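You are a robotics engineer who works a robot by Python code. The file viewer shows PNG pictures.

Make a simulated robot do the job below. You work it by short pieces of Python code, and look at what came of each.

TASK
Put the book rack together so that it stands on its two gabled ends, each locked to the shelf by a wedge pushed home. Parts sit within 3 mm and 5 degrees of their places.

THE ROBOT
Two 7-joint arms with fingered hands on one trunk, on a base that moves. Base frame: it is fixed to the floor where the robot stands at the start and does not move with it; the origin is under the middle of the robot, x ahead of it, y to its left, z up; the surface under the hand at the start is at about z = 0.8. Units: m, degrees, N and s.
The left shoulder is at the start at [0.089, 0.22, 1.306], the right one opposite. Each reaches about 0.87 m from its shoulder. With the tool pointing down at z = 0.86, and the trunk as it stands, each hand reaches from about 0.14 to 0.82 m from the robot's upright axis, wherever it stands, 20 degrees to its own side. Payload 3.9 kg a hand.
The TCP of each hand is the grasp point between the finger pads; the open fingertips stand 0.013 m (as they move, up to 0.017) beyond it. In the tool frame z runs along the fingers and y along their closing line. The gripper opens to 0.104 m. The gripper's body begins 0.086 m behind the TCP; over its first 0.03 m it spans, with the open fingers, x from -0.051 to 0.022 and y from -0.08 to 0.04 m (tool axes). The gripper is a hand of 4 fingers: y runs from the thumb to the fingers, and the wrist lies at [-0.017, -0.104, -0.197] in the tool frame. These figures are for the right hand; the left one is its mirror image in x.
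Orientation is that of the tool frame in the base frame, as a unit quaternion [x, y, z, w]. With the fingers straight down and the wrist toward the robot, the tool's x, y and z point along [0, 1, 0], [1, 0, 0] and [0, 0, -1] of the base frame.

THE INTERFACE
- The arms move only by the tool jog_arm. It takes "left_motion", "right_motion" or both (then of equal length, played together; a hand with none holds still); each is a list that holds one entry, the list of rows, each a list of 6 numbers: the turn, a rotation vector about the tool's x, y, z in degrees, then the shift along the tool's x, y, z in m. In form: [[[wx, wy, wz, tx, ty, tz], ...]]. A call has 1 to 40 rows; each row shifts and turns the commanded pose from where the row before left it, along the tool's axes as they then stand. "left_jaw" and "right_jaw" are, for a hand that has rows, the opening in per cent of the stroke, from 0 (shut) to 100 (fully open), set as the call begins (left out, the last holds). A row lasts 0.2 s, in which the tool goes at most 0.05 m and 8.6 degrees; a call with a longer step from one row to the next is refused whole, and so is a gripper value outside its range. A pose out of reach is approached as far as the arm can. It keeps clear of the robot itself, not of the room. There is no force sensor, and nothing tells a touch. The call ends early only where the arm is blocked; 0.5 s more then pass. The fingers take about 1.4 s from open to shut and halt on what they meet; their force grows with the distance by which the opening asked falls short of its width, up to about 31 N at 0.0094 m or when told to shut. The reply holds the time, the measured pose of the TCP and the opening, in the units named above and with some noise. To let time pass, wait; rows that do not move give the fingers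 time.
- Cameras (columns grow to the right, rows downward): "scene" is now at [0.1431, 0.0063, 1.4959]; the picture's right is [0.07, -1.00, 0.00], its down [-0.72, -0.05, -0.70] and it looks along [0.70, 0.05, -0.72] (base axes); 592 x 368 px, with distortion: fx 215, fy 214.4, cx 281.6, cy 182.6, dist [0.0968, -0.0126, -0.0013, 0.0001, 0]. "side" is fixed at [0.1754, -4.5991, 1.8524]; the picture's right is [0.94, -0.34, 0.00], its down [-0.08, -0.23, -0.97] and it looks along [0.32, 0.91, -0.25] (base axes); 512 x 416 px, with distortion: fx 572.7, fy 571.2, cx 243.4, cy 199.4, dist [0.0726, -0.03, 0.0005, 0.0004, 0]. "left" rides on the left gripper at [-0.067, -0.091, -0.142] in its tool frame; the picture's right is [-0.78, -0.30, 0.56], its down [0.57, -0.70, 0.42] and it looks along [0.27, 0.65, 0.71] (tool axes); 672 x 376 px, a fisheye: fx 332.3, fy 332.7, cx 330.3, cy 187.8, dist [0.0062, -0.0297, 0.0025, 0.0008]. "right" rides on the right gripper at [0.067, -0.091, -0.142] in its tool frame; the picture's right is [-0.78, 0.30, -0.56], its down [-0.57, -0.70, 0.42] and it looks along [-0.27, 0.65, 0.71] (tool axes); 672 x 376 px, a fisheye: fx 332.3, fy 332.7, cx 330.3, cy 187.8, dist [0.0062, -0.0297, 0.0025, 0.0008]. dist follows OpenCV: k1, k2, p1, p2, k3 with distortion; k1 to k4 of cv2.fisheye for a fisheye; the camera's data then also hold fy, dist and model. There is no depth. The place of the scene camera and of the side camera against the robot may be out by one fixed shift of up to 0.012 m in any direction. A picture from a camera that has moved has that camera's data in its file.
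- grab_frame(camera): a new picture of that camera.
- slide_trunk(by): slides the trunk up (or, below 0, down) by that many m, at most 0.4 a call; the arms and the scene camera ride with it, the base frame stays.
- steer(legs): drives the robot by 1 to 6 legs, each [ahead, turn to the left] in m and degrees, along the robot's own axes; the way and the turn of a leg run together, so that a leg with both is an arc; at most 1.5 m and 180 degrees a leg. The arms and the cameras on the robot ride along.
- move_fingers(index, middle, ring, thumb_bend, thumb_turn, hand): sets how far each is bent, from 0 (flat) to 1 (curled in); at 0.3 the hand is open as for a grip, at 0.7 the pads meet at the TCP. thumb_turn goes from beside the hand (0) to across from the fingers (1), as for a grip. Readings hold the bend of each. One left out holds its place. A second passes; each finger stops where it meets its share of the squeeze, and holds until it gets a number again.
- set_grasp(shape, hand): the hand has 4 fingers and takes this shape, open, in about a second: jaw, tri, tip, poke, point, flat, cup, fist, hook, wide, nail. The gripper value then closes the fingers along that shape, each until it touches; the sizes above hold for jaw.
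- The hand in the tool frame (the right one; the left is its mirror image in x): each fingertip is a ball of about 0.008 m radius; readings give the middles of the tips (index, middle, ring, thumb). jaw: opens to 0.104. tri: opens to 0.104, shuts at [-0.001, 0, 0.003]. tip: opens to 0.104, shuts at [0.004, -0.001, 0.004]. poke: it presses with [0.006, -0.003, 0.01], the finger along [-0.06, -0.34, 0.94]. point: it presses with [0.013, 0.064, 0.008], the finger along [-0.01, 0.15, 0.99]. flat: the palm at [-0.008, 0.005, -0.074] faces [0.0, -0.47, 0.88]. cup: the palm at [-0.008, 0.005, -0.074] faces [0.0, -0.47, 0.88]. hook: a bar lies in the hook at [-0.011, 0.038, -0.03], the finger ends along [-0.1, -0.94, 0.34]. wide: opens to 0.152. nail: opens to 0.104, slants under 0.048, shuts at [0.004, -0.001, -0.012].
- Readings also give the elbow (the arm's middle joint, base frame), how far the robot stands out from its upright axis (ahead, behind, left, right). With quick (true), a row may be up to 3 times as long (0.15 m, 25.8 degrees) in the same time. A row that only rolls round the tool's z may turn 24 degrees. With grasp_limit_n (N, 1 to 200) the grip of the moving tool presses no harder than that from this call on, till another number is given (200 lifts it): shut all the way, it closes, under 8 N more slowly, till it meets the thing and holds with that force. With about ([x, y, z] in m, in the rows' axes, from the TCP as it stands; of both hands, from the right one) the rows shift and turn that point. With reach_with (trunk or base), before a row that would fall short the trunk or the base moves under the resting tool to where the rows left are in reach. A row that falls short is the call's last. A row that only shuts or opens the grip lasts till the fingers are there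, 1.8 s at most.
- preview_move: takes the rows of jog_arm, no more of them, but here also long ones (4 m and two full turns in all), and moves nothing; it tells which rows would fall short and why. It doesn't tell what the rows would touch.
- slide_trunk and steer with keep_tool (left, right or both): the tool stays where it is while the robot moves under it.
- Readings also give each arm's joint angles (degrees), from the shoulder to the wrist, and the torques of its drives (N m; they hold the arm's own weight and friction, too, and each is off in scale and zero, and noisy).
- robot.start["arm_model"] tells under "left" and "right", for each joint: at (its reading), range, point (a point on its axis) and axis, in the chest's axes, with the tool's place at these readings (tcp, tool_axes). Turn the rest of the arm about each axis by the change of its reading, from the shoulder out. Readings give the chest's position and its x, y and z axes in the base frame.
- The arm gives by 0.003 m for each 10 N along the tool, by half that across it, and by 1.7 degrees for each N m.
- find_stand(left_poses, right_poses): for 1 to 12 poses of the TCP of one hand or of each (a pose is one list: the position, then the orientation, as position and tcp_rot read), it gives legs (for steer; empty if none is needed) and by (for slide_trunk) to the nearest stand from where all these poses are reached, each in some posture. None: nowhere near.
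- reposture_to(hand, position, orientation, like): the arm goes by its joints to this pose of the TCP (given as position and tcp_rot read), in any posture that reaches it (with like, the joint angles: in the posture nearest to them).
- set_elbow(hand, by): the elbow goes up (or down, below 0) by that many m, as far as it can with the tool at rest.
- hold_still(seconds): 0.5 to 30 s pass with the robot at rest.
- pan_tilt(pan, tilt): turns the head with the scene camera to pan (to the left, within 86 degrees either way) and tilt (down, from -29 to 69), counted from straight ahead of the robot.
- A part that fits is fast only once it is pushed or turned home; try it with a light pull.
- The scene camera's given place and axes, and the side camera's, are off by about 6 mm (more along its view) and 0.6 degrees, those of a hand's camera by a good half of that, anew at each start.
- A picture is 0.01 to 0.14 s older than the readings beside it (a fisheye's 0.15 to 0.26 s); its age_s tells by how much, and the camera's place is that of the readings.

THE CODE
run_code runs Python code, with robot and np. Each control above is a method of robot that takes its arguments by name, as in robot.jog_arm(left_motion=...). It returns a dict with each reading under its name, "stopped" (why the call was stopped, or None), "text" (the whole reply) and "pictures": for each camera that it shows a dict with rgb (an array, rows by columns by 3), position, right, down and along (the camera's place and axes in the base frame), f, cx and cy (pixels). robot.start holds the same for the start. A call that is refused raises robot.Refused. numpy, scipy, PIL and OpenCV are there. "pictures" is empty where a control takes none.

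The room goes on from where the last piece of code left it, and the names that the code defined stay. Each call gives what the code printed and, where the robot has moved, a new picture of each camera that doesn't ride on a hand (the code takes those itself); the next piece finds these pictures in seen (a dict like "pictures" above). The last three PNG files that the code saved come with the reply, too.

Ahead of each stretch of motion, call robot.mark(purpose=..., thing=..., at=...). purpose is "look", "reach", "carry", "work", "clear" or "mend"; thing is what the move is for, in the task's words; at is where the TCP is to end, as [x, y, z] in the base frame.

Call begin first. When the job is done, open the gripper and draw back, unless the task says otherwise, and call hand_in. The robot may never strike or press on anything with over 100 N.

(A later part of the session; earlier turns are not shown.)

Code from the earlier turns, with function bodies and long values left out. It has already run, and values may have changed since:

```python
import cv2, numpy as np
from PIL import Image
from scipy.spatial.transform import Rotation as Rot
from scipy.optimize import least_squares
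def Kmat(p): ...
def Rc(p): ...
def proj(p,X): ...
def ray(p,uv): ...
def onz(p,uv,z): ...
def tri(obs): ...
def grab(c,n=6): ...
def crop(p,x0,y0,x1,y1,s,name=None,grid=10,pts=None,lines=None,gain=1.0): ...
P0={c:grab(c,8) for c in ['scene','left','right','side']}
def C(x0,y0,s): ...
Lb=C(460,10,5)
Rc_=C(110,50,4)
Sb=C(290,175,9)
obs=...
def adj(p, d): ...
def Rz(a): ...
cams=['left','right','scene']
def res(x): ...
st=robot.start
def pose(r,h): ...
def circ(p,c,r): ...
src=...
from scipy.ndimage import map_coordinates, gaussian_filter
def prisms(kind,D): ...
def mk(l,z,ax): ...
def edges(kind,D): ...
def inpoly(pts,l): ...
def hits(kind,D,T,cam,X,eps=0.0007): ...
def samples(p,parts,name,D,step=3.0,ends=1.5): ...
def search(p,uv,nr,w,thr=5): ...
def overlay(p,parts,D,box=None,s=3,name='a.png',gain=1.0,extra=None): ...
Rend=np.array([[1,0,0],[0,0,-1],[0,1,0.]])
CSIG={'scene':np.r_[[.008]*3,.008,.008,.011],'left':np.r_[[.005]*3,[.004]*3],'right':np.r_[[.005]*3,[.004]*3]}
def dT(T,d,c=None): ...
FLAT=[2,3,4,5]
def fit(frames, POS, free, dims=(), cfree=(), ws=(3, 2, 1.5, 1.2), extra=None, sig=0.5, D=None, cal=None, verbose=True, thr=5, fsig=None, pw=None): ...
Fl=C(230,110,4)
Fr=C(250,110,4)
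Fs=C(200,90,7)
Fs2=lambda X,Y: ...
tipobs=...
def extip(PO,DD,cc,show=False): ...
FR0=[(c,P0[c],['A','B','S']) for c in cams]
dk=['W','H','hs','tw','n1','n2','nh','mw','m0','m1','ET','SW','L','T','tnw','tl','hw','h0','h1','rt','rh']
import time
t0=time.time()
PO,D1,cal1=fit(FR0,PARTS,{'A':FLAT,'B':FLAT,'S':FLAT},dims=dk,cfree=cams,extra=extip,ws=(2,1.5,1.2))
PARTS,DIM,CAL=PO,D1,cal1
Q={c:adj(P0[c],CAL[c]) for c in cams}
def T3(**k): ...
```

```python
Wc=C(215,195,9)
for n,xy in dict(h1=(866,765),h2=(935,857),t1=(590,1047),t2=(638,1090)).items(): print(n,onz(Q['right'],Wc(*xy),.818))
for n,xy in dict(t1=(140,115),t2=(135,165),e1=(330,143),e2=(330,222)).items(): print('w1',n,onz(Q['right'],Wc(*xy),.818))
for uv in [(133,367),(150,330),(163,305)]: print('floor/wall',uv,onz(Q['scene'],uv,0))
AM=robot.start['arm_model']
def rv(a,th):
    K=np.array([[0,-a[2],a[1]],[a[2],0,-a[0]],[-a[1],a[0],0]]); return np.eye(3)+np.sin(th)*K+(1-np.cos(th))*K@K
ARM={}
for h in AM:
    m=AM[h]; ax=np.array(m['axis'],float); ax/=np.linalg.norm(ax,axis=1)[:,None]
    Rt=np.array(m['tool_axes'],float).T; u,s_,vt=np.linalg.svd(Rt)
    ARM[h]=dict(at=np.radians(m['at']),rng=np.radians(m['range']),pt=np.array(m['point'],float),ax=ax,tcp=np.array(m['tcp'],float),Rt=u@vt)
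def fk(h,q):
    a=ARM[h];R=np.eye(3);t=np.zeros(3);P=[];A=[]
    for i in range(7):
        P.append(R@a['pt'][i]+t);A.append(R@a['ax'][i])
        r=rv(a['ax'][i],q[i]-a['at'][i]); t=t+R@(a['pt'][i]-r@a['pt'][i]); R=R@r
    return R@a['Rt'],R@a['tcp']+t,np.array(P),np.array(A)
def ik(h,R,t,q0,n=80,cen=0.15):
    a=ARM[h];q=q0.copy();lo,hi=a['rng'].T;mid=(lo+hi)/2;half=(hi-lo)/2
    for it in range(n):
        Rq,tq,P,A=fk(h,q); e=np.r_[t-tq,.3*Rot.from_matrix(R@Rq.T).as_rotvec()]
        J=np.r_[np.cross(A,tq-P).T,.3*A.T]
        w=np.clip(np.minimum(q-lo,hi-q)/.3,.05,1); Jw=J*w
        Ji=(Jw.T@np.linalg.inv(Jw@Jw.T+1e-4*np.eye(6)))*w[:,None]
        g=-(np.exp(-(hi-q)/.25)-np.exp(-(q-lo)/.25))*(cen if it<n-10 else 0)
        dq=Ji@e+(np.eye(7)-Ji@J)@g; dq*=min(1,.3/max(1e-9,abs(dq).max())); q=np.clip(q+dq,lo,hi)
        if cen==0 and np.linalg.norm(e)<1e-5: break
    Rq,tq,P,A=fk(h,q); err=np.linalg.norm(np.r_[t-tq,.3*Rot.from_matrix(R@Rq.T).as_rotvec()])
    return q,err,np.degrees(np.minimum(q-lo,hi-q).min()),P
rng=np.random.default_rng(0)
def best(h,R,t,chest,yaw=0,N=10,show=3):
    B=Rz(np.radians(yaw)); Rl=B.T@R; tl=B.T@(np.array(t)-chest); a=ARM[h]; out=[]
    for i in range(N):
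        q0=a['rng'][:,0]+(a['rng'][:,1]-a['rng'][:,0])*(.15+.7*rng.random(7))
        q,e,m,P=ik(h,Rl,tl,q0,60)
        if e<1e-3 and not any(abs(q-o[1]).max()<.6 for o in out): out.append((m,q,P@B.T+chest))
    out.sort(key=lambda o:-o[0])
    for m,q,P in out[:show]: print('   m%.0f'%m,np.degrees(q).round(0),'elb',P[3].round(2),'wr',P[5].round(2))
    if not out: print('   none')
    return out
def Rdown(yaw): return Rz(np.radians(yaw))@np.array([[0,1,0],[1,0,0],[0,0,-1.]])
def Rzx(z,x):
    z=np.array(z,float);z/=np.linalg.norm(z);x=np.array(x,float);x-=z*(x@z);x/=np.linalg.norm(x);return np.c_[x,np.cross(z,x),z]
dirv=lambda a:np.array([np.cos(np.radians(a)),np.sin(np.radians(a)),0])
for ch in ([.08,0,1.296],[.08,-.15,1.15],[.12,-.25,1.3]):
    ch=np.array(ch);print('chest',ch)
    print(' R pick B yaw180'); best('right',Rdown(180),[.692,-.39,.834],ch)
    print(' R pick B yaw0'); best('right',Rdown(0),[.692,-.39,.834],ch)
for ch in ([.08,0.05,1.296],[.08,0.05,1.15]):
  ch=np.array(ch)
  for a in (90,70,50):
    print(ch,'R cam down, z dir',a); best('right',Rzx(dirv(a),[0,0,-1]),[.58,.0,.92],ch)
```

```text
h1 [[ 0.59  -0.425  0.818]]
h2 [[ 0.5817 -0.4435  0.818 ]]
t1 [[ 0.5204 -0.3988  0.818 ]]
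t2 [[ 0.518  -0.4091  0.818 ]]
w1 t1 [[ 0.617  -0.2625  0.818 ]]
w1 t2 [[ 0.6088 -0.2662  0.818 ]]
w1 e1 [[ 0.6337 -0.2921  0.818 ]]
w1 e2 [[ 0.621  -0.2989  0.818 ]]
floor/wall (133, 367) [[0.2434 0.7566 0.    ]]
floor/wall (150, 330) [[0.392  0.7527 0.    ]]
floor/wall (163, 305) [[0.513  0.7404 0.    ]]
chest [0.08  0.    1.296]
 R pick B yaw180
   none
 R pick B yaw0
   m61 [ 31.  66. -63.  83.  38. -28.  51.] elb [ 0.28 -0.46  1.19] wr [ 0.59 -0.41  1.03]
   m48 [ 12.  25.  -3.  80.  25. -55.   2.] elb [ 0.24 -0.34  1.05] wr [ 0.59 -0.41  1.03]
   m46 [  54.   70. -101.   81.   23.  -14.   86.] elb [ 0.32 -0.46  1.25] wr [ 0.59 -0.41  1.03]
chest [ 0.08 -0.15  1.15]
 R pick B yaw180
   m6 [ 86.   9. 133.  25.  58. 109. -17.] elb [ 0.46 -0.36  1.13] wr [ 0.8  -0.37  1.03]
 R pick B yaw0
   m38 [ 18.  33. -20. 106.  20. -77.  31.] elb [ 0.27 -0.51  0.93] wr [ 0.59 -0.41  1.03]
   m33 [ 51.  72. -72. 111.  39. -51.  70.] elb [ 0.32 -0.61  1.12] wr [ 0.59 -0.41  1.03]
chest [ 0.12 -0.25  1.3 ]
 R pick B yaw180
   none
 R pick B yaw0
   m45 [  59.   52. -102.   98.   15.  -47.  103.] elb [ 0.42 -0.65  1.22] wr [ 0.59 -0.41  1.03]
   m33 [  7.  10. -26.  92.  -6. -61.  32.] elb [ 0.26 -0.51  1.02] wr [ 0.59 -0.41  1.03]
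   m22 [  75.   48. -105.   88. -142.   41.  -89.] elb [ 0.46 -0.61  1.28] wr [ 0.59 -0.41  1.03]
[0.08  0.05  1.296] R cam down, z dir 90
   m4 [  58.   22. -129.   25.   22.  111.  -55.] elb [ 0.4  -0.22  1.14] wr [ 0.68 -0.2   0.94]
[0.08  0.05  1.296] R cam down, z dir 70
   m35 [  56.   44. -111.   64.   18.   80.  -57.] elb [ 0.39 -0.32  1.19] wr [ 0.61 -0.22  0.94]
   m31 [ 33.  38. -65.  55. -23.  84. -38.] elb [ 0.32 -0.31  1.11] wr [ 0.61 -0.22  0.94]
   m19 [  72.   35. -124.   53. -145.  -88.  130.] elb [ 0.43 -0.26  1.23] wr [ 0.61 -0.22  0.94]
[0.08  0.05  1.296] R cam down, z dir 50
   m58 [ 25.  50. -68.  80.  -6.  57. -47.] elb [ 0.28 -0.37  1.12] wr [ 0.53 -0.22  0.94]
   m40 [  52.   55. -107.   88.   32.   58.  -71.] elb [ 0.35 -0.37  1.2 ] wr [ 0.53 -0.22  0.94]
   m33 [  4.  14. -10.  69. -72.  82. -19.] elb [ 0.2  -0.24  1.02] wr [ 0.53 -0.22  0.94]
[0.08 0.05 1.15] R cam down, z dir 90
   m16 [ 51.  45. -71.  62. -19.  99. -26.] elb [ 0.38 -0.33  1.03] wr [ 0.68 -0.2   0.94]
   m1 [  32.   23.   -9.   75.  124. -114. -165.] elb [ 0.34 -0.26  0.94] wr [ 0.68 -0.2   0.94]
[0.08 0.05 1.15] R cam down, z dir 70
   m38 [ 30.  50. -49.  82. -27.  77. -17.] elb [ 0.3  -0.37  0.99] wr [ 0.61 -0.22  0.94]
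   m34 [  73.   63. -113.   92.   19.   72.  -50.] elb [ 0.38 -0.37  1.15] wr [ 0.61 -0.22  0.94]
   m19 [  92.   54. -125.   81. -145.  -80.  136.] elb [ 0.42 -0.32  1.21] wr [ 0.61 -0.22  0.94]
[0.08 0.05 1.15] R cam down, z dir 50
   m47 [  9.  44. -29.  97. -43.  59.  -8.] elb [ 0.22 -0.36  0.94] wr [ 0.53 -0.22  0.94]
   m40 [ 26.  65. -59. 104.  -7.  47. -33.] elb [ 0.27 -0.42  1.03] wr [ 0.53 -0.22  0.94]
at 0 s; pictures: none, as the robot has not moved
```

```python
crop(P0['scene'],0,60,260,368,4,'a.png',grid=20,gain=1.2)
crop(P0['side'],0,80,180,320,5,'b.png',grid=20,gain=1.2)
sd=P0['side']
for uv in [(63,290),(60,296),(75,255),(30,255)]: print(uv,onz(sd,uv,0.0),onz(sd,uv,0.05))
def rot(ax,deg): ax=np.array(ax,float); return rv(ax/np.linalg.norm(ax),np.radians(deg))
def poses(c,yaw):
    u=dirv(90+yaw); Z=np.array([0,0,1.]); c=np.array([c[0],c[1],.803])
    RB=rot(dirv(yaw),-12)@Rzx(u,-Z); RA=rot(dirv(yaw),0)@Rzx(-u,-Z)
    return [('L shelf','left',Rdown(-4.5),[.609,.255,.813]),('R pickB','right',rot([1,0,0],12)@Rdown(0),[.692,-.39,.834]),
    ('L hold','left',Rdown(yaw),c+Z*.09),('R preB','right',RB,c-u*.24+Z*.14),('R mountB','right',RB,c-u*.157+Z*.10),
    ('L pickA','left',Rdown(0),[.694,-.178,.834]),('R hold','right',Rdown(yaw),c+Z*.04),('L preA','left',RA,c+u*.24+Z*.115),('L mountA','left',RA,c+u*.157+Z*.105),
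    ('L w1','left',Rdown(-60),[.63,-.29,.812]),('R w2','right',Rdown(70),[.555,-.42,.812])]
for ch in ([.09,0,1.18],):
    print(ch)
    for n,h,R,t in poses((.60,.18),-10): print(n); best(h,R,t,np.array(ch),N=5,show=2)
```

```text
(63, 290) [[ 0.2553 -0.0774 -0.    ]] [[ 0.2531 -0.1994  0.05  ]]
(60, 296) [[ 0.228  -0.1907  0.    ]] [[ 0.2266 -0.3097  0.05  ]]
(75, 255) [[0.3994 0.7364 0.    ]] [[0.3933 0.5924 0.05  ]]
(30, 255) [[0.008  0.8814 0.    ]] [[0.0125 0.7334 0.05  ]]
[0.09, 0, 1.18]
L shelf
   m26 [ -2.  14.  -8. 118.   9. -76.   9.] elb [0.18 0.29 0.9 ] wr [0.51 0.28 1.01]
   m0 [  -2.   16.   10.  112. -157.   75.  172.] elb [0.18 0.31 0.9 ] wr [0.51 0.28 1.01]
R pickB
   m18 [  84.   83. -129.   89.    6.    5.  119.] elb [ 0.32 -0.47  1.24] wr [ 0.59 -0.45  1.02]
L hold
   m25 [  63.   82.  -73.  119. -123.   50. -125.] elb [0.31 0.48 1.21] wr [0.5  0.21 1.09]
   m16 [  6.  21. -18. 128.  12. -89.  20.] elb [0.22 0.32 0.91] wr [0.5  0.21 1.09]
R preB
   m28 [ 31.  49. -43.  82. -42.  87.  -3.] elb [ 0.32 -0.41  1.02] wr [ 0.63 -0.26  1.  ]
   m13 [ 101.   50. -133.   84. -151.  -81.  143.] elb [ 0.43 -0.34  1.27] wr [ 0.63 -0.26  1.  ]
R mountB
   m14 [  26.   24.  -20.   91.  113.  -93. -158.] elb [ 0.32 -0.32  0.95] wr [ 0.64 -0.18  0.96]
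L pickA
   m24 [  97.    1. -107.   47. -103.   52. -100.] elb [0.45 0.1  1.19] wr [ 0.59 -0.16  1.03]
   m21 [ 60.  -2. -68.  62.  19. -75.  78.] elb [0.41 0.14 1.04] wr [ 0.59 -0.16  1.03]
R hold
   m27 [  99.    4. -100.   67. -114.   69.  -76.] elb [ 0.45 -0.11  1.21] wr [0.49 0.18 1.04]
   m20 [ 51.  -3. -69.  79.   9. -95.  91.] elb [ 0.39 -0.15  1.  ] wr [0.49 0.18 1.04]
L preA
   m18 [  46.   59. -108.   31.   45.   97.  136.] elb [0.34 0.44 1.08] wr [0.57 0.63 0.9 ]
   m15 [  30.   45.   16.   34.  119. -100.   -7.] elb [0.32 0.42 1.03] wr [0.57 0.63 0.9 ]
L mountA
   m38 [ 29.  69. -70.  62.  19.  74. 134.] elb [0.27 0.47 1.08] wr [0.56 0.55 0.89]
   m30 [ 11.  46.   5.  66. 134. -80.  -3.] elb [0.24 0.43 0.99] wr [0.56 0.55 0.89]
L w1
   m18 [ 73.  -5. -83.  56.  59. -41.  24.] elb [0.43 0.11 1.09] wr [ 0.59 -0.19  1.01]
   m8 [  61.  -14.  -39.   34. -138.   49.  164.] elb [0.4  0.09 1.05] wr [ 0.59 -0.19  1.01]
R w2
   m55 [ 40.  92. -81.  82. -26.  51.  71.] elb [ 0.24 -0.5   1.19] wr [ 0.54 -0.52  1.01]
   m42 [ 12.  86. -30.  95. 122. -57. -76.] elb [ 0.21 -0.51  1.15] wr [ 0.54 -0.52  1.01]
at 0 s; pictures: a.png, b.png
```

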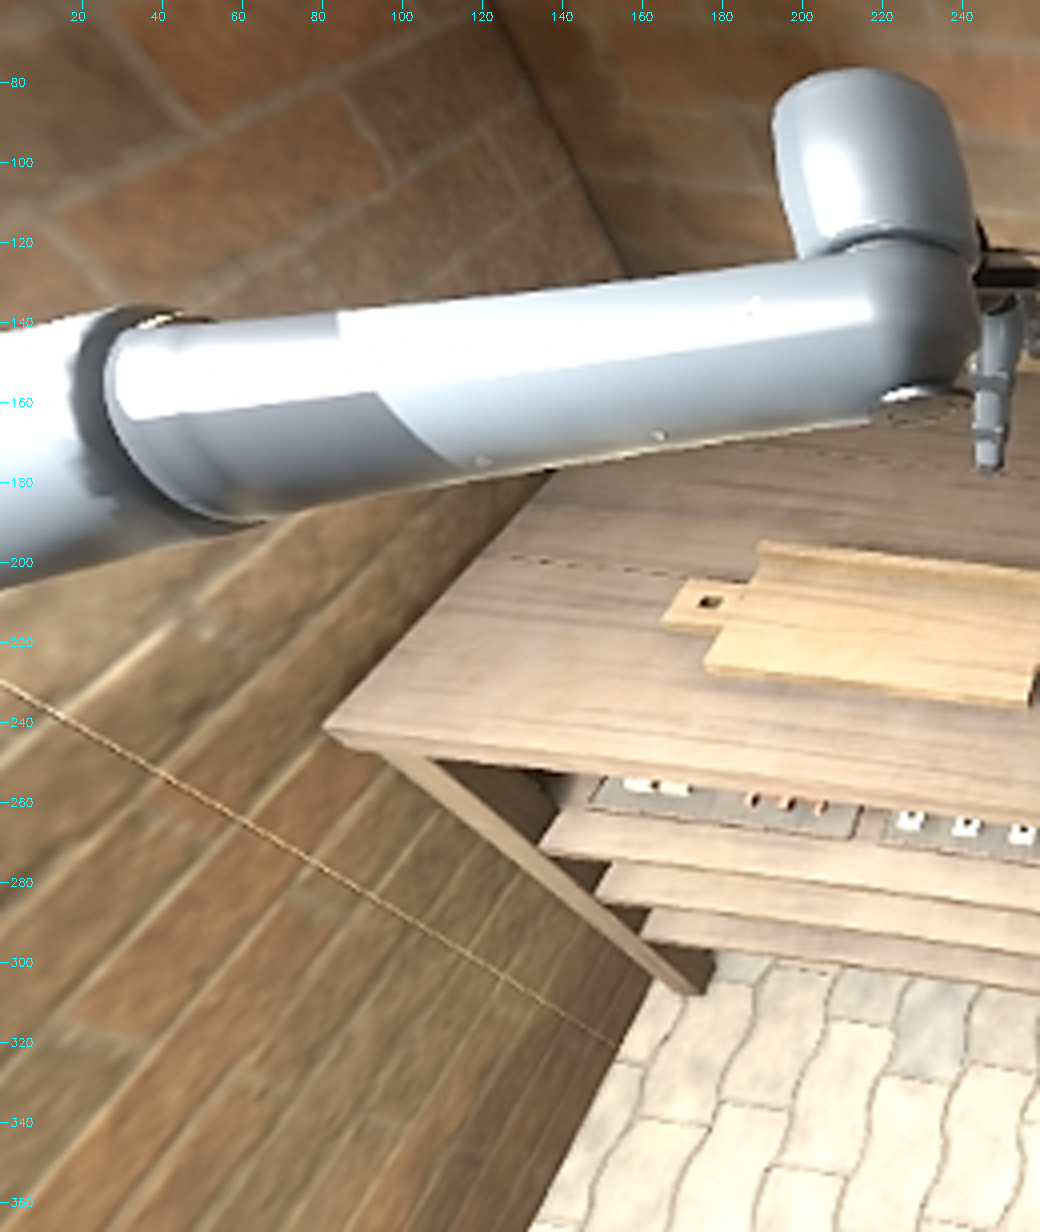

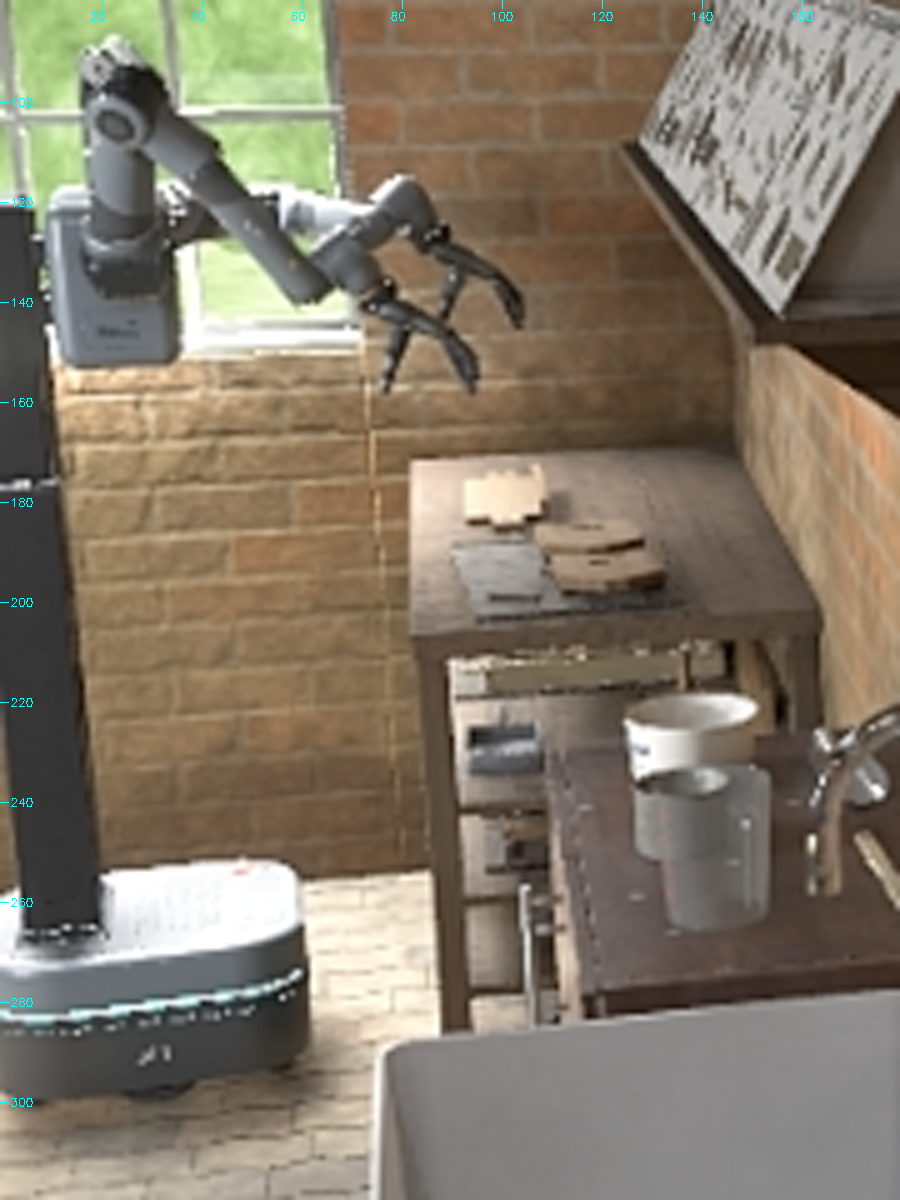

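```python
from scipy.spatial.transform import Slerp
CMD={}; LAST={}
def show(r,hs=('left','right'),full=False):
    LAST.update({k:v for k,v in r.items() if k not in('pictures','text')})
    print('t',r.get('clock'),'stopped',r['stopped'])
    for h in hs:
        t,R=pose(LAST,h); s=''
        if h in CMD: s=' dev mm %s deg %s'%(((t-CMD[h][1])*1000).round(1),np.degrees(Rot.from_matrix(R@CMD[h][0].T).as_rotvec()).round(2))
        print(h,t,'w',LAST[h+'_gripper_width'],s,'\n   q',LAST[h+'_joint angles'],'elb',LAST[h+'_elbow'],'bend',LAST[h+'_bend'])
        if full: print('   tips',LAST[h+'_fingertips'],'\n   tau',LAST[h+'_joint torques'])
def sync(*hs):
    for h in hs: t,R=pose(LAST,h); CMD[h]=(R,t)
def snap(cs=('scene','left','right'),n=4):
    o={c:grab(c,n) for c in cs}; o['st']=dict(LAST); return o
robot.mark(purpose='reach',thing='shelf and right gabled end',at=[.663,.117,1.016])
r=robot.steer(legs=[[.09,0]]); show(r); print(r['robot x, y, heading'])
r=robot.slide_trunk(by=-.11); show(r); print(r['chest position'])
r=robot.set_grasp(shape='wide',hand='right'); r=robot.set_grasp(shape='wide',hand='left'); sync_=show(r,full=True); sync('left','right')
P1=snap()
Image.fromarray(P1['left']['rgb']).resize((1344,752),Image.BICUBIC).save('b.png')
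Image.fromarray(P1['right']['rgb']).resize((1344,752),Image.BICUBIC).save('c.png')
crop(P1['side'],40,110,170,220,9,'a.png',grid=20)
```

```text
t 1.7 stopped None
left [0.6666 0.1166 1.1314] w 0.1035  
   q [64.5, 65.1, -60.5, 124.6, 51.4, -80.2, 74.7] elb [0.3782, 0.4308, 1.289] bend [0.3, 0.3, 0.3, 0.3, 0.98]
right [ 0.5509 -0.3008  1.1089] w 0.1037  
   q [1.8, 146.5, -24.2, 143.8, 45.8, -14.5, 96.1] elb [0.1844, -0.3929, 1.5296] bend [0.3, 0.3, 0.3, 0.3, 0.98]
[0.0921, -0.0005, -0.2]
t 3.6 stopped None
left [0.663  0.1168 1.0237] w 0.1035  
   q [64.4, 65.1, -60.5, 124.6, 51.4, -80.2, 74.7] elb [0.3774, 0.4311, 1.1772] bend [0.3, 0.3, 0.3, 0.3, 0.98]
right [ 0.5493 -0.3019  1.0014] w 0.1037  
   q [2.0, 146.5, -24.4, 143.8, 45.9, -14.5, 96.0] elb [0.1819, -0.3949, 1.4161] bend [0.3, 0.3, 0.3, 0.3, 0.98]
[0.0897, 0.0002, 1.1848]
t 5.4 stopped None
left [0.6633 0.1165 1.022 ] w 0.1501  
   q [64.4, 65.1, -60.6, 124.6, 51.3, -80.1, 74.7] elb [0.3774, 0.4311, 1.1772] bend [0.14, 0.17, 0.14, 0.0, 0.96]
   tips [[-0.0145, 0.0823, -0.0136], [0.0114, 0.0811, -0.0108], [0.0367, 0.0824, -0.0152], [0.0, -0.0828, -0.0133]] 
   tau [13.99, 4.97, 8.21, 1.13, -1.54, 0.14, -0.22]
right [ 0.5488 -0.3044  1.0011] w 0.1513  
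   q [1.9, 146.4, -24.4, 143.8, 45.8, -14.6, 96.0] elb [0.1807, -0.3927, 1.4183] bend [0.13, 0.15, 0.13, 0.0, 0.96]
   tips [[0.0157, 0.0834, -0.0142], [-0.0111, 0.0836, -0.0143], [-0.0371, 0.0833, -0.0158], [0.0003, -0.0845, -0.0138]] 
   tau [6.83, 6.09, 4.52, -3.95, -0.3, -0.09, 0.09]
Traceback (most recent call last):
  File "code13", line 23, in <module>
    crop(P1['side'],40,110,170,220,9,'a.png',grid=20)
         ~~^^^^^^^^
KeyError: 'side'
at 5 s; pictures: scene, side, b.png, c.png
```

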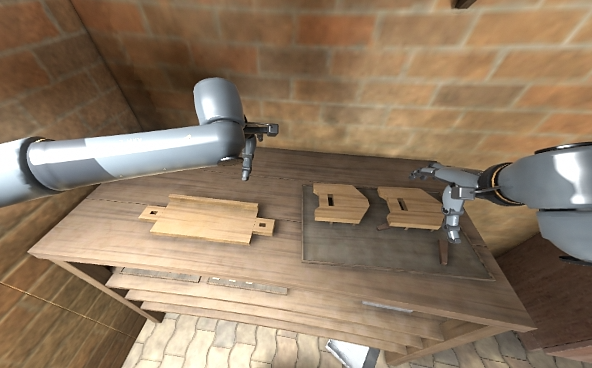

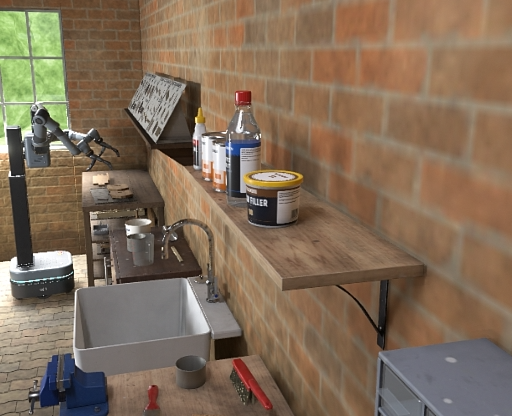

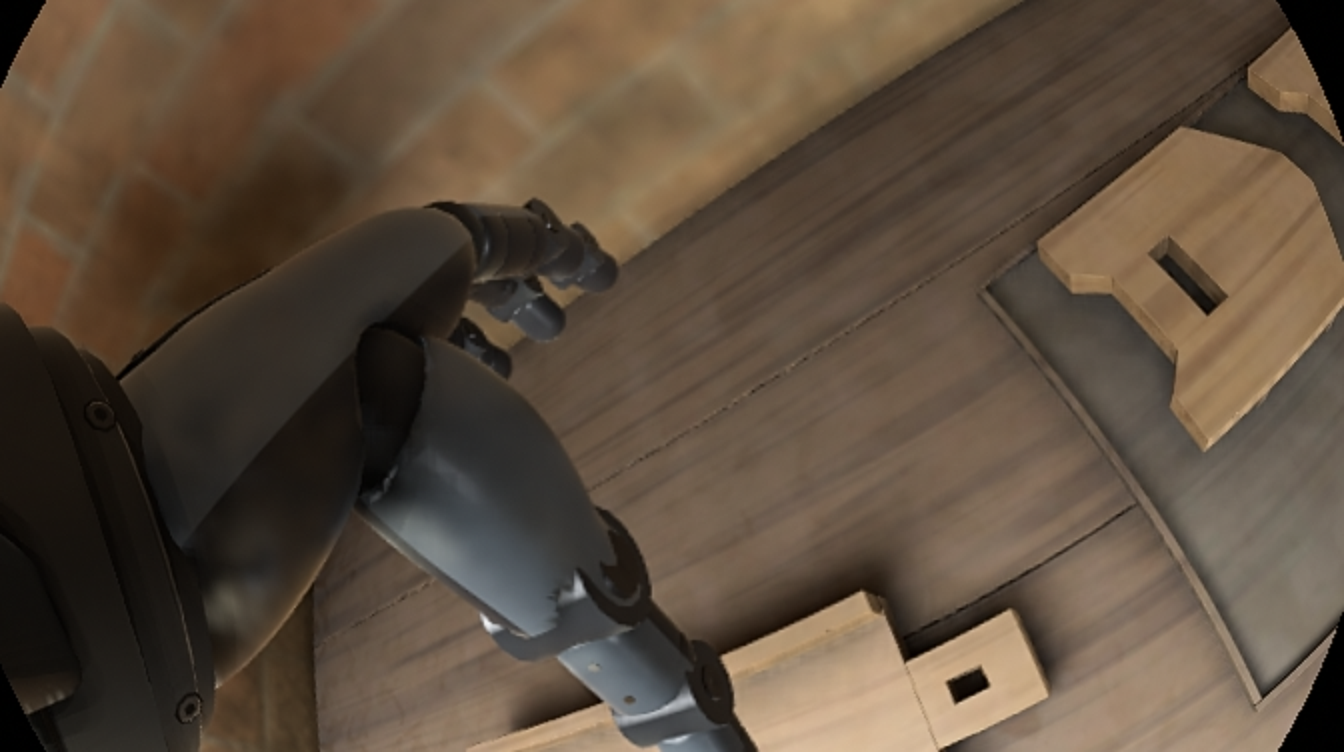

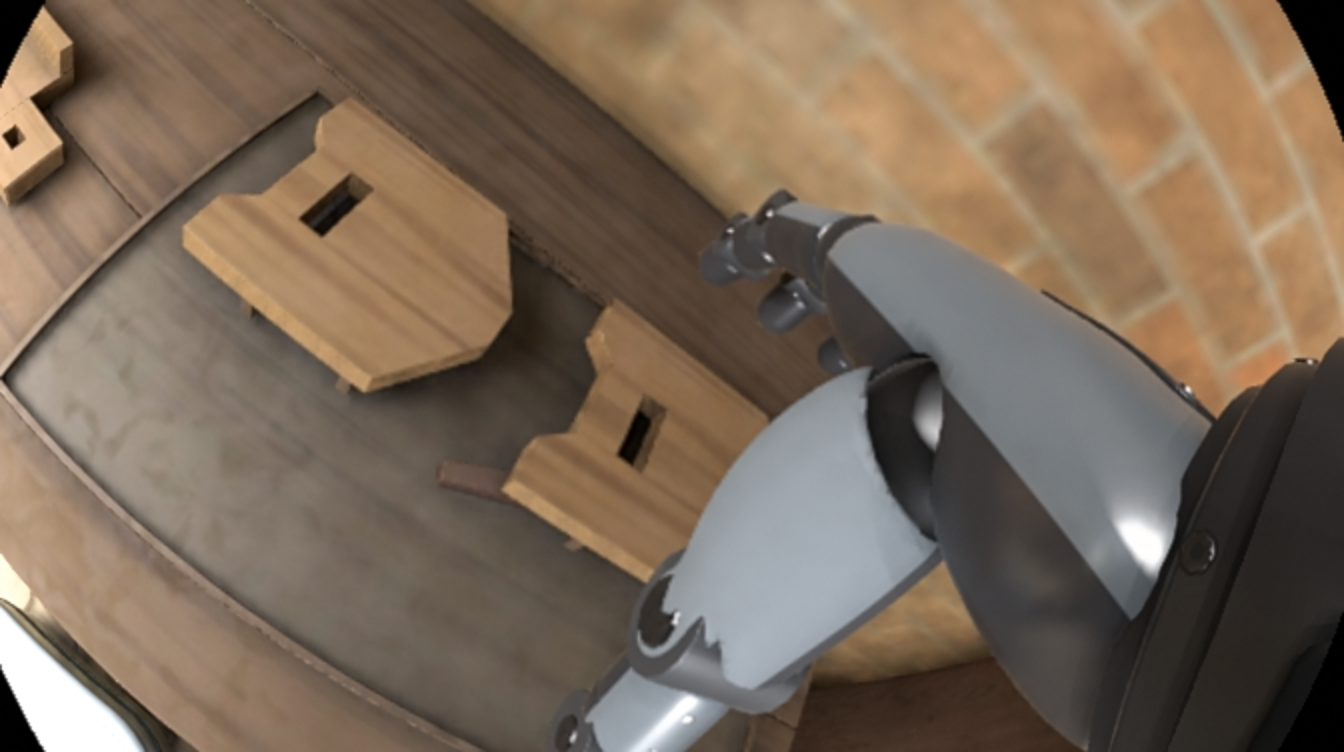

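```python
for S_,PP in((st,P0),(P1['st'],P1)):
  for h in('left','right'):
    t,R=pose(S_,h); print(h,(PP[h]['position']-t)@R, (R.T@Rc(PP[h])).ravel())
    Rq,tq,_,_=fk(h,np.radians(S_[h+'_joint angles'])); Bc=np.array(S_['chest axes']).T; tq=Bc@tq+S_['chest position']; Rq=Bc@Rq
    print('  fk',(PP[h]['position']-tq)@Rq,(Rq.T@Rc(PP[h])).ravel())
print(P0['scene']['position'],P1['scene']['position'],P1['scene']['along'])
FR1=FR0+[(c,P1[c],['A','B','S']) for c in cams]
PO,D1,cal1=fit(FR1,PARTS,{'A':FLAT,'B':FLAT,'S':FLAT},dims=dk,cfree=cams,extra=extip,ws=(4,2.5,1.5,1.2),fsig=np.r_[[.0007]*3,[.0005]*3])
overlay(adj(P1['left'],cal1['left']),PO,D1,name='a.png');overlay(adj(P1['right'],cal1['right']),PO,D1,name='b.png')
a=crop(P1['scene'],395,150,495,255,8,None,gain=1.3); b=crop(seen['side'],70,120,125,175,15,None,gain=1.3)
Image.fromarray(np.hstack([a[:825],b[:825]])).save('c.png')
```

```text
left [-0.0682 -0.0913 -0.1419] [-0.7753  0.5726  0.2663 -0.296  -0.702   0.6477  0.5579  0.4234  0.7138]
  fk [-0.0673 -0.0924 -0.1397] [-0.7756  0.5731  0.2648 -0.2969 -0.7013  0.6481  0.5571  0.424   0.7141]
right [ 0.065  -0.0922 -0.1412] [-0.7752 -0.5727 -0.2666  0.2945 -0.701   0.6495 -0.5588  0.425   0.7121]
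  fk [ 0.0662 -0.0922 -0.1403] [-0.7762 -0.5723 -0.2644  0.2959 -0.7011  0.6488 -0.5567  0.4254  0.7135]
left [-0.0689 -0.0887 -0.143 ] [-0.7754  0.573   0.2655 -0.2959 -0.7011  0.6487  0.5579  0.4244  0.7132]
  fk [-0.0688 -0.0893 -0.1418] [-0.7761  0.5724  0.2645 -0.2964 -0.7014  0.6482  0.5566  0.4247  0.7141]
right [ 0.0683 -0.0912 -0.1424] [-0.7754 -0.574  -0.2631  0.2985 -0.7004  0.6484 -0.5564  0.4242  0.7144]
  fk [ 0.0668 -0.0915 -0.1424] [-0.776  -0.5734 -0.2628  0.2974 -0.7     0.6493 -0.5563  0.4257  0.7137]
[0.1431 0.0063 1.4959] [0.2338 0.0063 1.3861] [ 0.6956  0.0478 -0.7168]
res [(0, 'A', 211, 0.12), (0, 'B', 147, 0.15), (0, 'S', 222, 0.16), (1, 'A', 185, 0.12), (1, 'B', 181, 0.19), (1, 'S', 160, 0.2), (2, 'A', 74, 0.18), (2, 'B', 75, 0.08), (2, 'S', 180, 0.12), (3, 'A', 282, 0.13), (3, 'B', 48, 0.16), (3, 'S', 195, 0.12), (4, 'A', 264, 0.12), (4, 'B', 197, 0.15), (4, 'S', 81, 0.15), (5, 'A', 98, 0.15), (5, 'B', 97, 0.09), (5, 'S', 227, 0.15)]
A [ 0.6977 -0.0731  0.8313] rot [90.    0.   -0.53] sd [0.16 1.81 0.8  2.09]
B [ 0.6955 -0.2962  0.8319] rot [90.    0.   -0.56] sd [0.19 1.91 1.13 2.16]
S [0.6125 0.2647 0.8   ] rot [ 0.    0.   -4.48] sd [0.15 1.8  1.46 2.25]
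{'W': (np.float64(149.3), np.float64(0.6)), 'H': (np.float64(174.3), np.float64(0.7)), 'hs': (np.float64(134.7), np.float64(0.5)), 'tw': (np.float64(13.9), np.float64(0.6)), 'n1': (np.float64(44.4), np.float64(0.4)), 'n2': (np.float64(28.7), np.float64(0.5)), 'nh': (np.float64(17.9), np.float64(0.2)), 'mw': (np.float64(50.6), np.float64(0.5)), 'm0': (np.float64(44.6), np.float64(0.3)), 'm1': (np.float64(63.1), np.float64(0.3)), 'ET': (np.float64(18.3), np.float64(0.2)), 'SW': (np.float64(130.3), np.float64(0.6)), 'L': (np.float64(298.8), np.float64(1.3)), 'T': (np.float64(17.3), np.float64(0.5)), 'tnw': (np.float64(49.9), np.float64(0.3)), 'tl': (np.float64(60.1), np.float64(0.3)), 'hw': (np.float64(12.6), np.float64(0.5)), 'h0': (np.float64(16.2), np.float64(0.5)), 'h1': (np.float64(35.2), np.float64(0.5)), 'rt': (np.float64(12.5), np.float64(0.3)), 'rh': (np.float64(21.3), np.float64(0.6))}
left [0.16 0.15 0.04] [3.9 5.  0.9] sd [0.15 0.14 0.12 1.08 1.05 1.8 ]
right [ 0.36  0.07 -0.3 ] [ 0.1 -2.9  6.9] sd [0.14 0.12 0.12 1.04 1.01 1.81]
scene [0.21 0.48 0.  ] [-3.   2.9 -8.1] sd [0.19 0.17 0.12 2.25 2.29 1.6 ]
at 5 s; pictures: a.png, b.png, c.png
```

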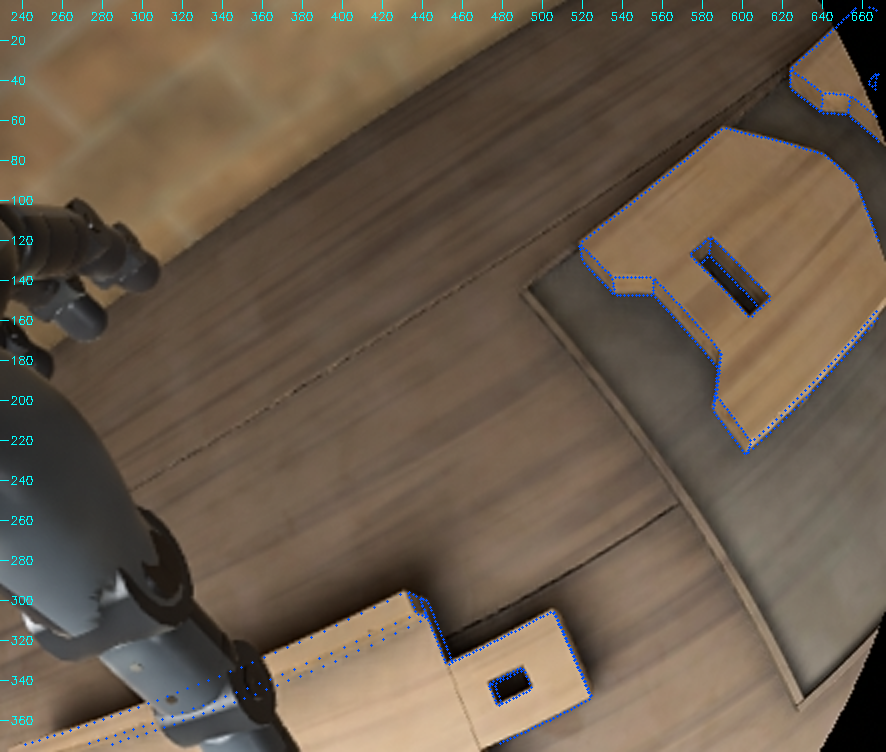

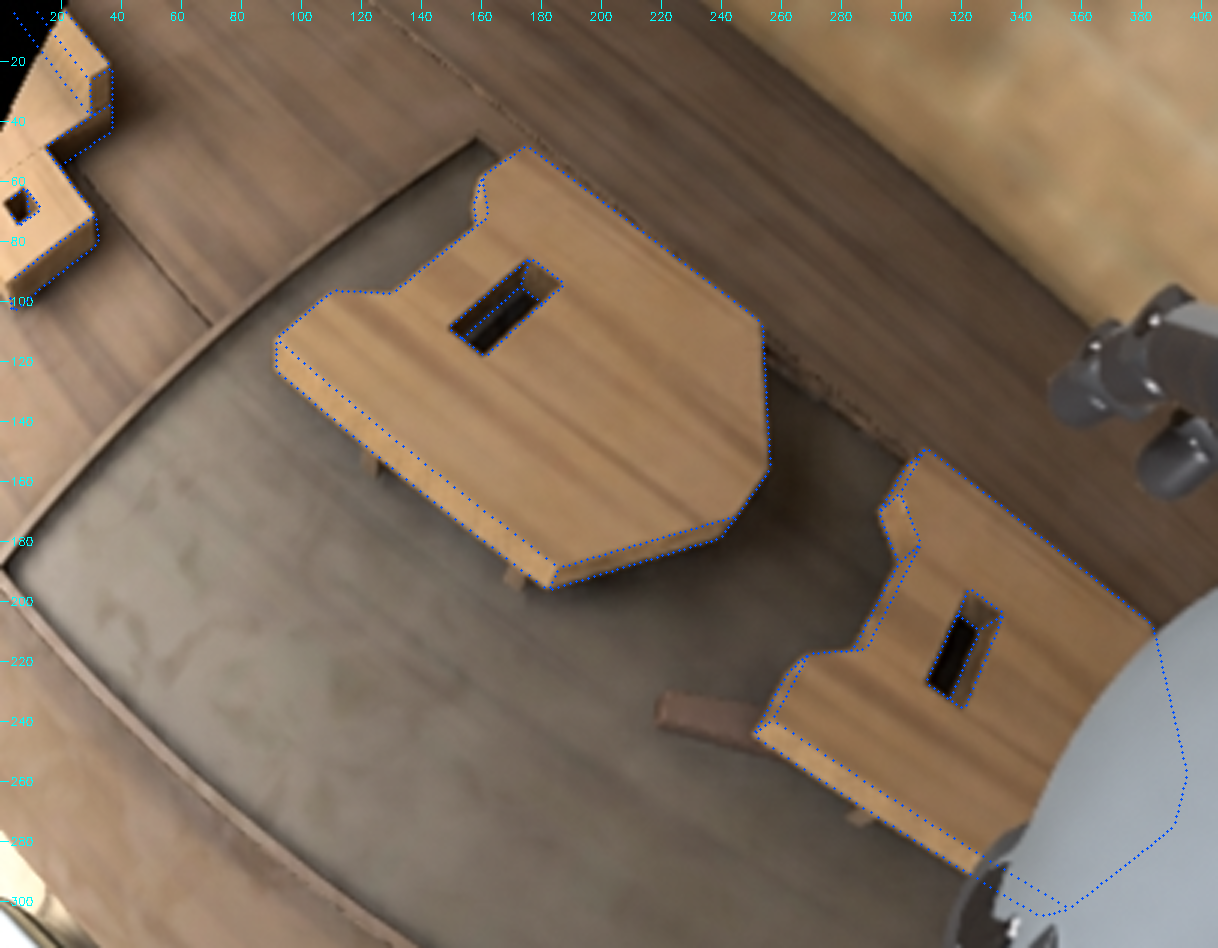

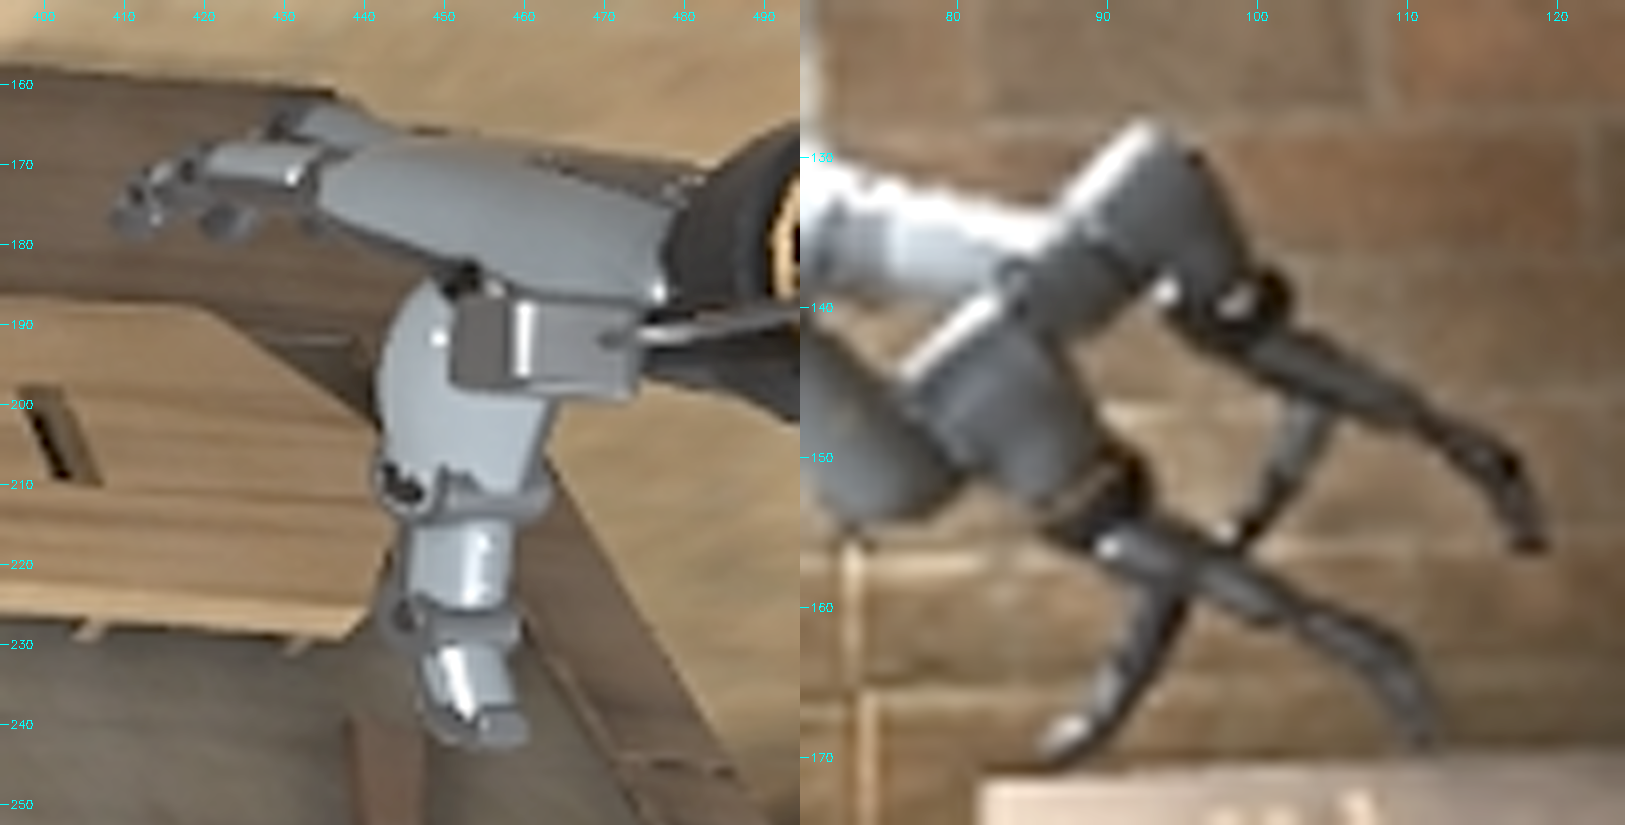

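```python
PARTS,DIM,CAL=PO,D1,cal1
def chest(): return np.array(LAST['chest axes'],float).T,np.array(LAST['chest position'],float)
def path(T0,wps,v=.04,w=8.0,n=None,blend=.35,ease=True):
    # dense, corner-rounded path through poses (R,t); returns list of poses, one per row
    P=[T0]+list(wps); L=[max(np.linalg.norm(b[1]-a[1])/v,np.degrees(Rot.from_matrix(b[0]@a[0].T).magnitude())/w,1e-6) for a,b in zip(P,P[1:])]
    S=np.r_[0,np.cumsum(L)]; sl=Slerp(S,Rot.from_matrix([p[0] for p in P])); tt=np.array([p[1] for p in P])
    lin=lambda s:(sl(np.clip(s,0,S[-1])),np.array([np.interp(s,S,tt[:,k]) for k in range(3)]))
    def mix(a,b,u): return (Rot.from_rotvec((b[0]*a[0].inv()).as_rotvec()*u)*a[0],a[1]+(b[1]-a[1])*u)
    def at(s):
        for i in range(1,len(P)-1):
            d=blend*min(L[i-1],L[i])
            if d>0 and abs(s-S[i])<d:
                u=(s-S[i]+d)/(2*d); a,b,c=lin(S[i]-d),lin(S[i]),lin(S[i]+d); return mix(mix(a,b,u),mix(b,c,u),u)
        return lin(s)
    if n is None: n=int(np.ceil(S[-1]+(2 if ease and S[-1]>1.5 else 0)))
    sp=np.ones(n)
    if ease and n>=4: sp[0]=sp[-1]=.35; sp[1]=sp[-2]=.75
    ss=np.cumsum(sp)/sp.sum()*S[-1]
    return [(lambda p:(p[0].as_matrix(),p[1]))(at(s)) for s in ss]
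def rows(T0,Ps):
    o=[];a=T0
    for b in Ps:
        o.append([float(x) for x in np.r_[np.degrees(Rot.from_matrix(a[0].T@b[0]).as_rotvec()),a[0].T@(b[1]-a[1])]]); a=b
    return o
def plan(left=None,right=None,n=None,**k):
    W={h:w for h,w in(('left',left),('right',right)) if w is not None}
    n=n or max(len(path(CMD[h],w,**k)) for h,w in W.items())
    return {h:path(CMD[h],w,n=n,**k) for h,w in W.items()}
def run(PL,full=False,quiet=False,**kw):
    n=len(next(iter(PL.values())))
    for i in range(0,n,40):
        a={h+'_motion':[rows(CMD[h],p[i:i+40])] for h,p in PL.items()}
        r=robot.jog_arm(**a,**kw)
        for h,p in PL.items(): CMD[h]=p[i:i+40][-1]
        if quiet: LAST.update({k:v for k,v in r.items() if k not in('pictures','text')})
        else: show(r,list(PL),full)
        if r['stopped']: print('STOPPED',r['text'][:700]); break
    return r
def prev(PL):
    r=robot.preview_move(**{h+'_motion':[rows(CMD[h],p)] for h,p in PL.items()}); print(r['text'][:900]); return r
def track(h,Ps,q=None,ch=None,every=4):
    B,c=ch or chest(); q=np.radians(LAST[h+'_joint angles']) if q is None else q
    for i,(R,t) in enumerate(Ps):
        q,e,m,P=ik(h,B.T@R,B.T@(t-c),q,16,cen=.1)
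        if i%every==0 or i==len(Ps)-1 or e>1e-3: print('  ',i,'e%.3f m%.0f'%(e,m),np.degrees(q).round(0),'elb',(B@P[3]+c).round(2),'wr',(B@P[5]+c).round(2))
    return q
X_,Y_,Z_=np.eye(3)
Rsc=lambda th,yaw=0:Rz(np.radians(yaw))@rot(X_,th)@Rdown(-90)
V=lambda *a:np.array(a,float)
wp=[(Rsc(55),V(.695,-.49,.90)),(Rsc(55),V(.695,-.45,.84)),(Rsc(40),V(.695,-.40,.95)),(Rsc(0),V(.66,-.30,1.02)),(Rdown(0),V(.60,-.14,1.04)),(Rdown(90),V(.57,.02,.95))]
q=None;T=CMD['right']
for w_ in wp:
    print('seg'); q=track('right',path(T,[w_]),q,every=100); T=w_
r=robot.preview_move(right_motion=[rows(CMD['right'],wp)]); print(r['text'])
Rrail=lambda yaw,tilt,lean=0:Rz(np.radians(yaw))@rot(Y_,tilt)@rot(X_,lean)@Rdown(0)
print(Rrail(0,14,-12))
wl=[(Rrail(-4.5,14,-12),V(.67,.25,.90)),(Rrail(-4.5,14,-12),V(.67,.25,.825)),(Rrail(-4.5,14,-12),V(.63,.17,.87))]
q=None;T=CMD['left']
for w_ in wl:
    print('seg'); q=track('left',path(T,[w_]),q,every=100); T=w_
r=robot.preview_move(left_motion=[rows(CMD['left'],wl)]); print(r['text'])
```

```text
seg
   0 e0.000 m1 [  3. 142. -23. 143.  56. -19.  87.] elb [ 0.18 -0.41  1.41] wr [ 0.45 -0.33  1.2 ]
   10 e0.028 m0 [-66. 147.  31.  71. 153. -53.  57.] elb [ 0.33 -0.41  1.31] wr [ 0.62 -0.52  1.15]
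   11 e0.059 m0 [-66. 147.  30.  67. 158. -55.  60.] elb [ 0.33 -0.41  1.31] wr [ 0.62 -0.53  1.17]
   12 e0.088 m0 [-66. 147.  29.  63. 163. -58.  63.] elb [ 0.33 -0.41  1.31] wr [ 0.62 -0.55  1.18]
   13 e0.110 m0 [-66. 147.  30.  61. 164. -59.  67.] elb [ 0.33 -0.41  1.31] wr [ 0.62 -0.55  1.19]
   14 e0.120 m0 [-66. 147.  30.  61. 164. -60.  69.] elb [ 0.33 -0.41  1.31] wr [ 0.62 -0.55  1.19]
seg
   0 e0.124 m0 [-66. 147.  30.  62. 164. -58.  69.] elb [ 0.33 -0.41  1.31] wr [ 0.62 -0.55  1.18]
   1 e0.132 m0 [-66. 147.  30.  65. 164. -55.  70.] elb [ 0.33 -0.41  1.31] wr [ 0.62 -0.54  1.17]
   2 e0.143 m0 [-66. 147.  31.  67. 164. -52.  71.] elb [ 0.33 -0.41  1.31] wr [ 0.62 -0.53  1.16]
   3 e0.149 m0 [-66. 147.  31.  69. 164. -50.  71.] elb [ 0.33 -0.41  1.31] wr [ 0.62 -0.52  1.15]
seg
   0 e0.137 m0 [-66. 147.  30.  68. 164. -51.  72.] elb [ 0.33 -0.41  1.31] wr [ 0.62 -0.52  1.15]
   1 e0.113 m0 [-66. 147.  32.  69. 159. -52.  76.] elb [ 0.33 -0.4   1.31] wr [ 0.62 -0.52  1.16]
   2 e0.084 m0 [-66. 147.  35.  71. 152. -54.  82.] elb [ 0.33 -0.4   1.31] wr [ 0.63 -0.5   1.16]
   3 e0.058 m0 [-66. 147.  38.  72. 144. -57.  89.] elb [ 0.33 -0.4   1.32] wr [ 0.64 -0.48  1.17]
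   4 e0.041 m0 [-66. 147.  41.  73. 139. -60.  93.] elb [ 0.33 -0.4   1.32] wr [ 0.65 -0.46  1.18]
   5 e0.034 m0 [-66. 147.  42.  74. 136. -61.  95.] elb [ 0.33 -0.4   1.32] wr [ 0.66 -0.46  1.19]
seg
   0 e0.026 m0 [-66. 147.  44.  76. 131. -62.  99.] elb [ 0.33 -0.4   1.32] wr [ 0.66 -0.44  1.19]
   1 e0.012 m0 [-66. 147.  48.  81. 121. -65. 108.] elb [ 0.33 -0.4   1.32] wr [ 0.66 -0.4   1.19]
   2 e0.003 m0 [-66. 147.  52.  88. 110. -70. 119.] elb [ 0.34 -0.4   1.32] wr [ 0.66 -0.35  1.2 ]
   3 e0.004 m0 [-66. 147.  57.  93. 102. -77. 128.] elb [ 0.34 -0.4   1.32] wr [ 0.66 -0.3   1.21]
   4 e0.015 m0 [-66. 147.  60.  98.  96. -84. 135.] elb [ 0.34 -0.39  1.32] wr [ 0.64 -0.26  1.22]
   5 e0.028 m0 [-66. 147.  63. 101.  92. -90. 139.] elb [ 0.34 -0.39  1.33] wr [ 0.64 -0.23  1.23]
   6 e0.035 m0 [-66. 147.  64. 102.  91. -93. 141.] elb [ 0.34 -0.39  1.33] wr [ 0.63 -0.22  1.23]
seg
   0 e0.031 m0 [-66. 147.  64. 103.  90. -92. 140.] elb [ 0.34 -0.39  1.33] wr [ 0.63 -0.22  1.23]
   1 e0.023 m0 [-66. 147.  65. 106.  87. -91. 137.] elb [ 0.34 -0.39  1.33] wr [ 0.62 -0.2   1.23]
   2 e0.012 m0 [-66. 147.  65. 109.  84. -89. 134.] elb [ 0.34 -0.39  1.33] wr [ 0.6  -0.19  1.23]
   3 e0.002 m0 [-66. 147.  66. 113.  81. -87. 130.] elb [ 0.34 -0.39  1.33] wr [ 0.59 -0.17  1.22]
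   13 e0.000 m9 [-52. 138.  56. 133.  68. -53.  88.] elb [ 0.29 -0.42  1.35] wr [ 0.5  -0.16  1.24]
seg
   0 e0.000 m9 [-52. 138.  56. 133.  68. -51.  87.] elb [ 0.29 -0.42  1.35] wr [ 0.5  -0.16  1.23]
   8 e0.017 m0 [-66. 147.  66. 123.  94. -24.  18.] elb [ 0.34 -0.39  1.33] wr [ 0.54 -0.14  1.18]
   9 e0.039 m0 [-66. 147.  67. 122. 105. -24.   3.] elb [ 0.34 -0.39  1.33] wr [ 0.55 -0.15  1.19]
   10 e0.062 m0 [-66. 147.  69. 119. 115. -24. -12.] elb [ 0.34 -0.39  1.33] wr [ 0.56 -0.16  1.19]
   11 e0.085 m0 [-66. 147.  70. 117. 125. -26. -26.] elb [ 0.33 -0.39  1.33] wr [ 0.56 -0.16  1.19]
   12 e0.104 m0 [-66. 147.  71. 116. 131. -28. -35.] elb [ 0.33 -0.39  1.33] wr [ 0.57 -0.16  1.2 ]
   13 e0.112 m0 [-66. 147.  71. 115. 133. -28. -39.] elb [ 0.33 -0.39  1.33] wr [ 0.57 -0.16  1.2 ]
right hand would fall short: row 1, 2, 3, 4, 5, 6 (row 1: joint 1, 2 at its end (1 is at the shoulder); short by 0.077 m and 31.0 degrees; another posture of the arm reaches the last pose; with reach_with the robot looks for a place from which the rows are in reach)
right fingertips at the last pose, as now bent (base frame): [[0.555, 0.105, 0.963], [0.581, 0.106, 0.963], [0.607, 0.105, 0.965], [0.57, -0.062, 0.963]]
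[[-0.0503  0.9703 -0.2366]
 [ 0.9781  0.     -0.2079]
 [-0.2017 -0.2419 -0.9491]]
seg
   0 e0.000 m19 [ 63.  67. -61. 125.  52. -78.  74.] elb [0.37 0.44 1.18] wr [0.56 0.15 1.21]
   6 e0.000 m34 [ 49.  77. -59. 110.  74. -55.  48.] elb [0.31 0.48 1.17] wr [0.62 0.31 1.11]
seg
   0 e0.000 m35 [ 48.  76. -60. 109.  73. -54.  48.] elb [0.31 0.48 1.16] wr [0.62 0.31 1.1 ]
   3 e0.000 m40 [ 44.  71. -63. 104.  66. -48.  48.] elb [0.32 0.47 1.13] wr [0.62 0.31 1.03]
seg
   0 e0.000 m38 [ 44.  71. -63. 106.  65. -49.  50.] elb [0.32 0.47 1.13] wr [0.61 0.3  1.04]
   4 e0.000 m25 [ 46.  71. -62. 119.  59. -57.  64.] elb [0.32 0.47 1.14] wr [0.58 0.23 1.08]
every row is in reach
left fingertips at the last pose, as now bent (base frame): [[0.713, 0.152, 0.868], [0.712, 0.177, 0.86], [0.715, 0.203, 0.858], [0.554, 0.179, 0.904]]
at 5 s; pictures: scene, side
```

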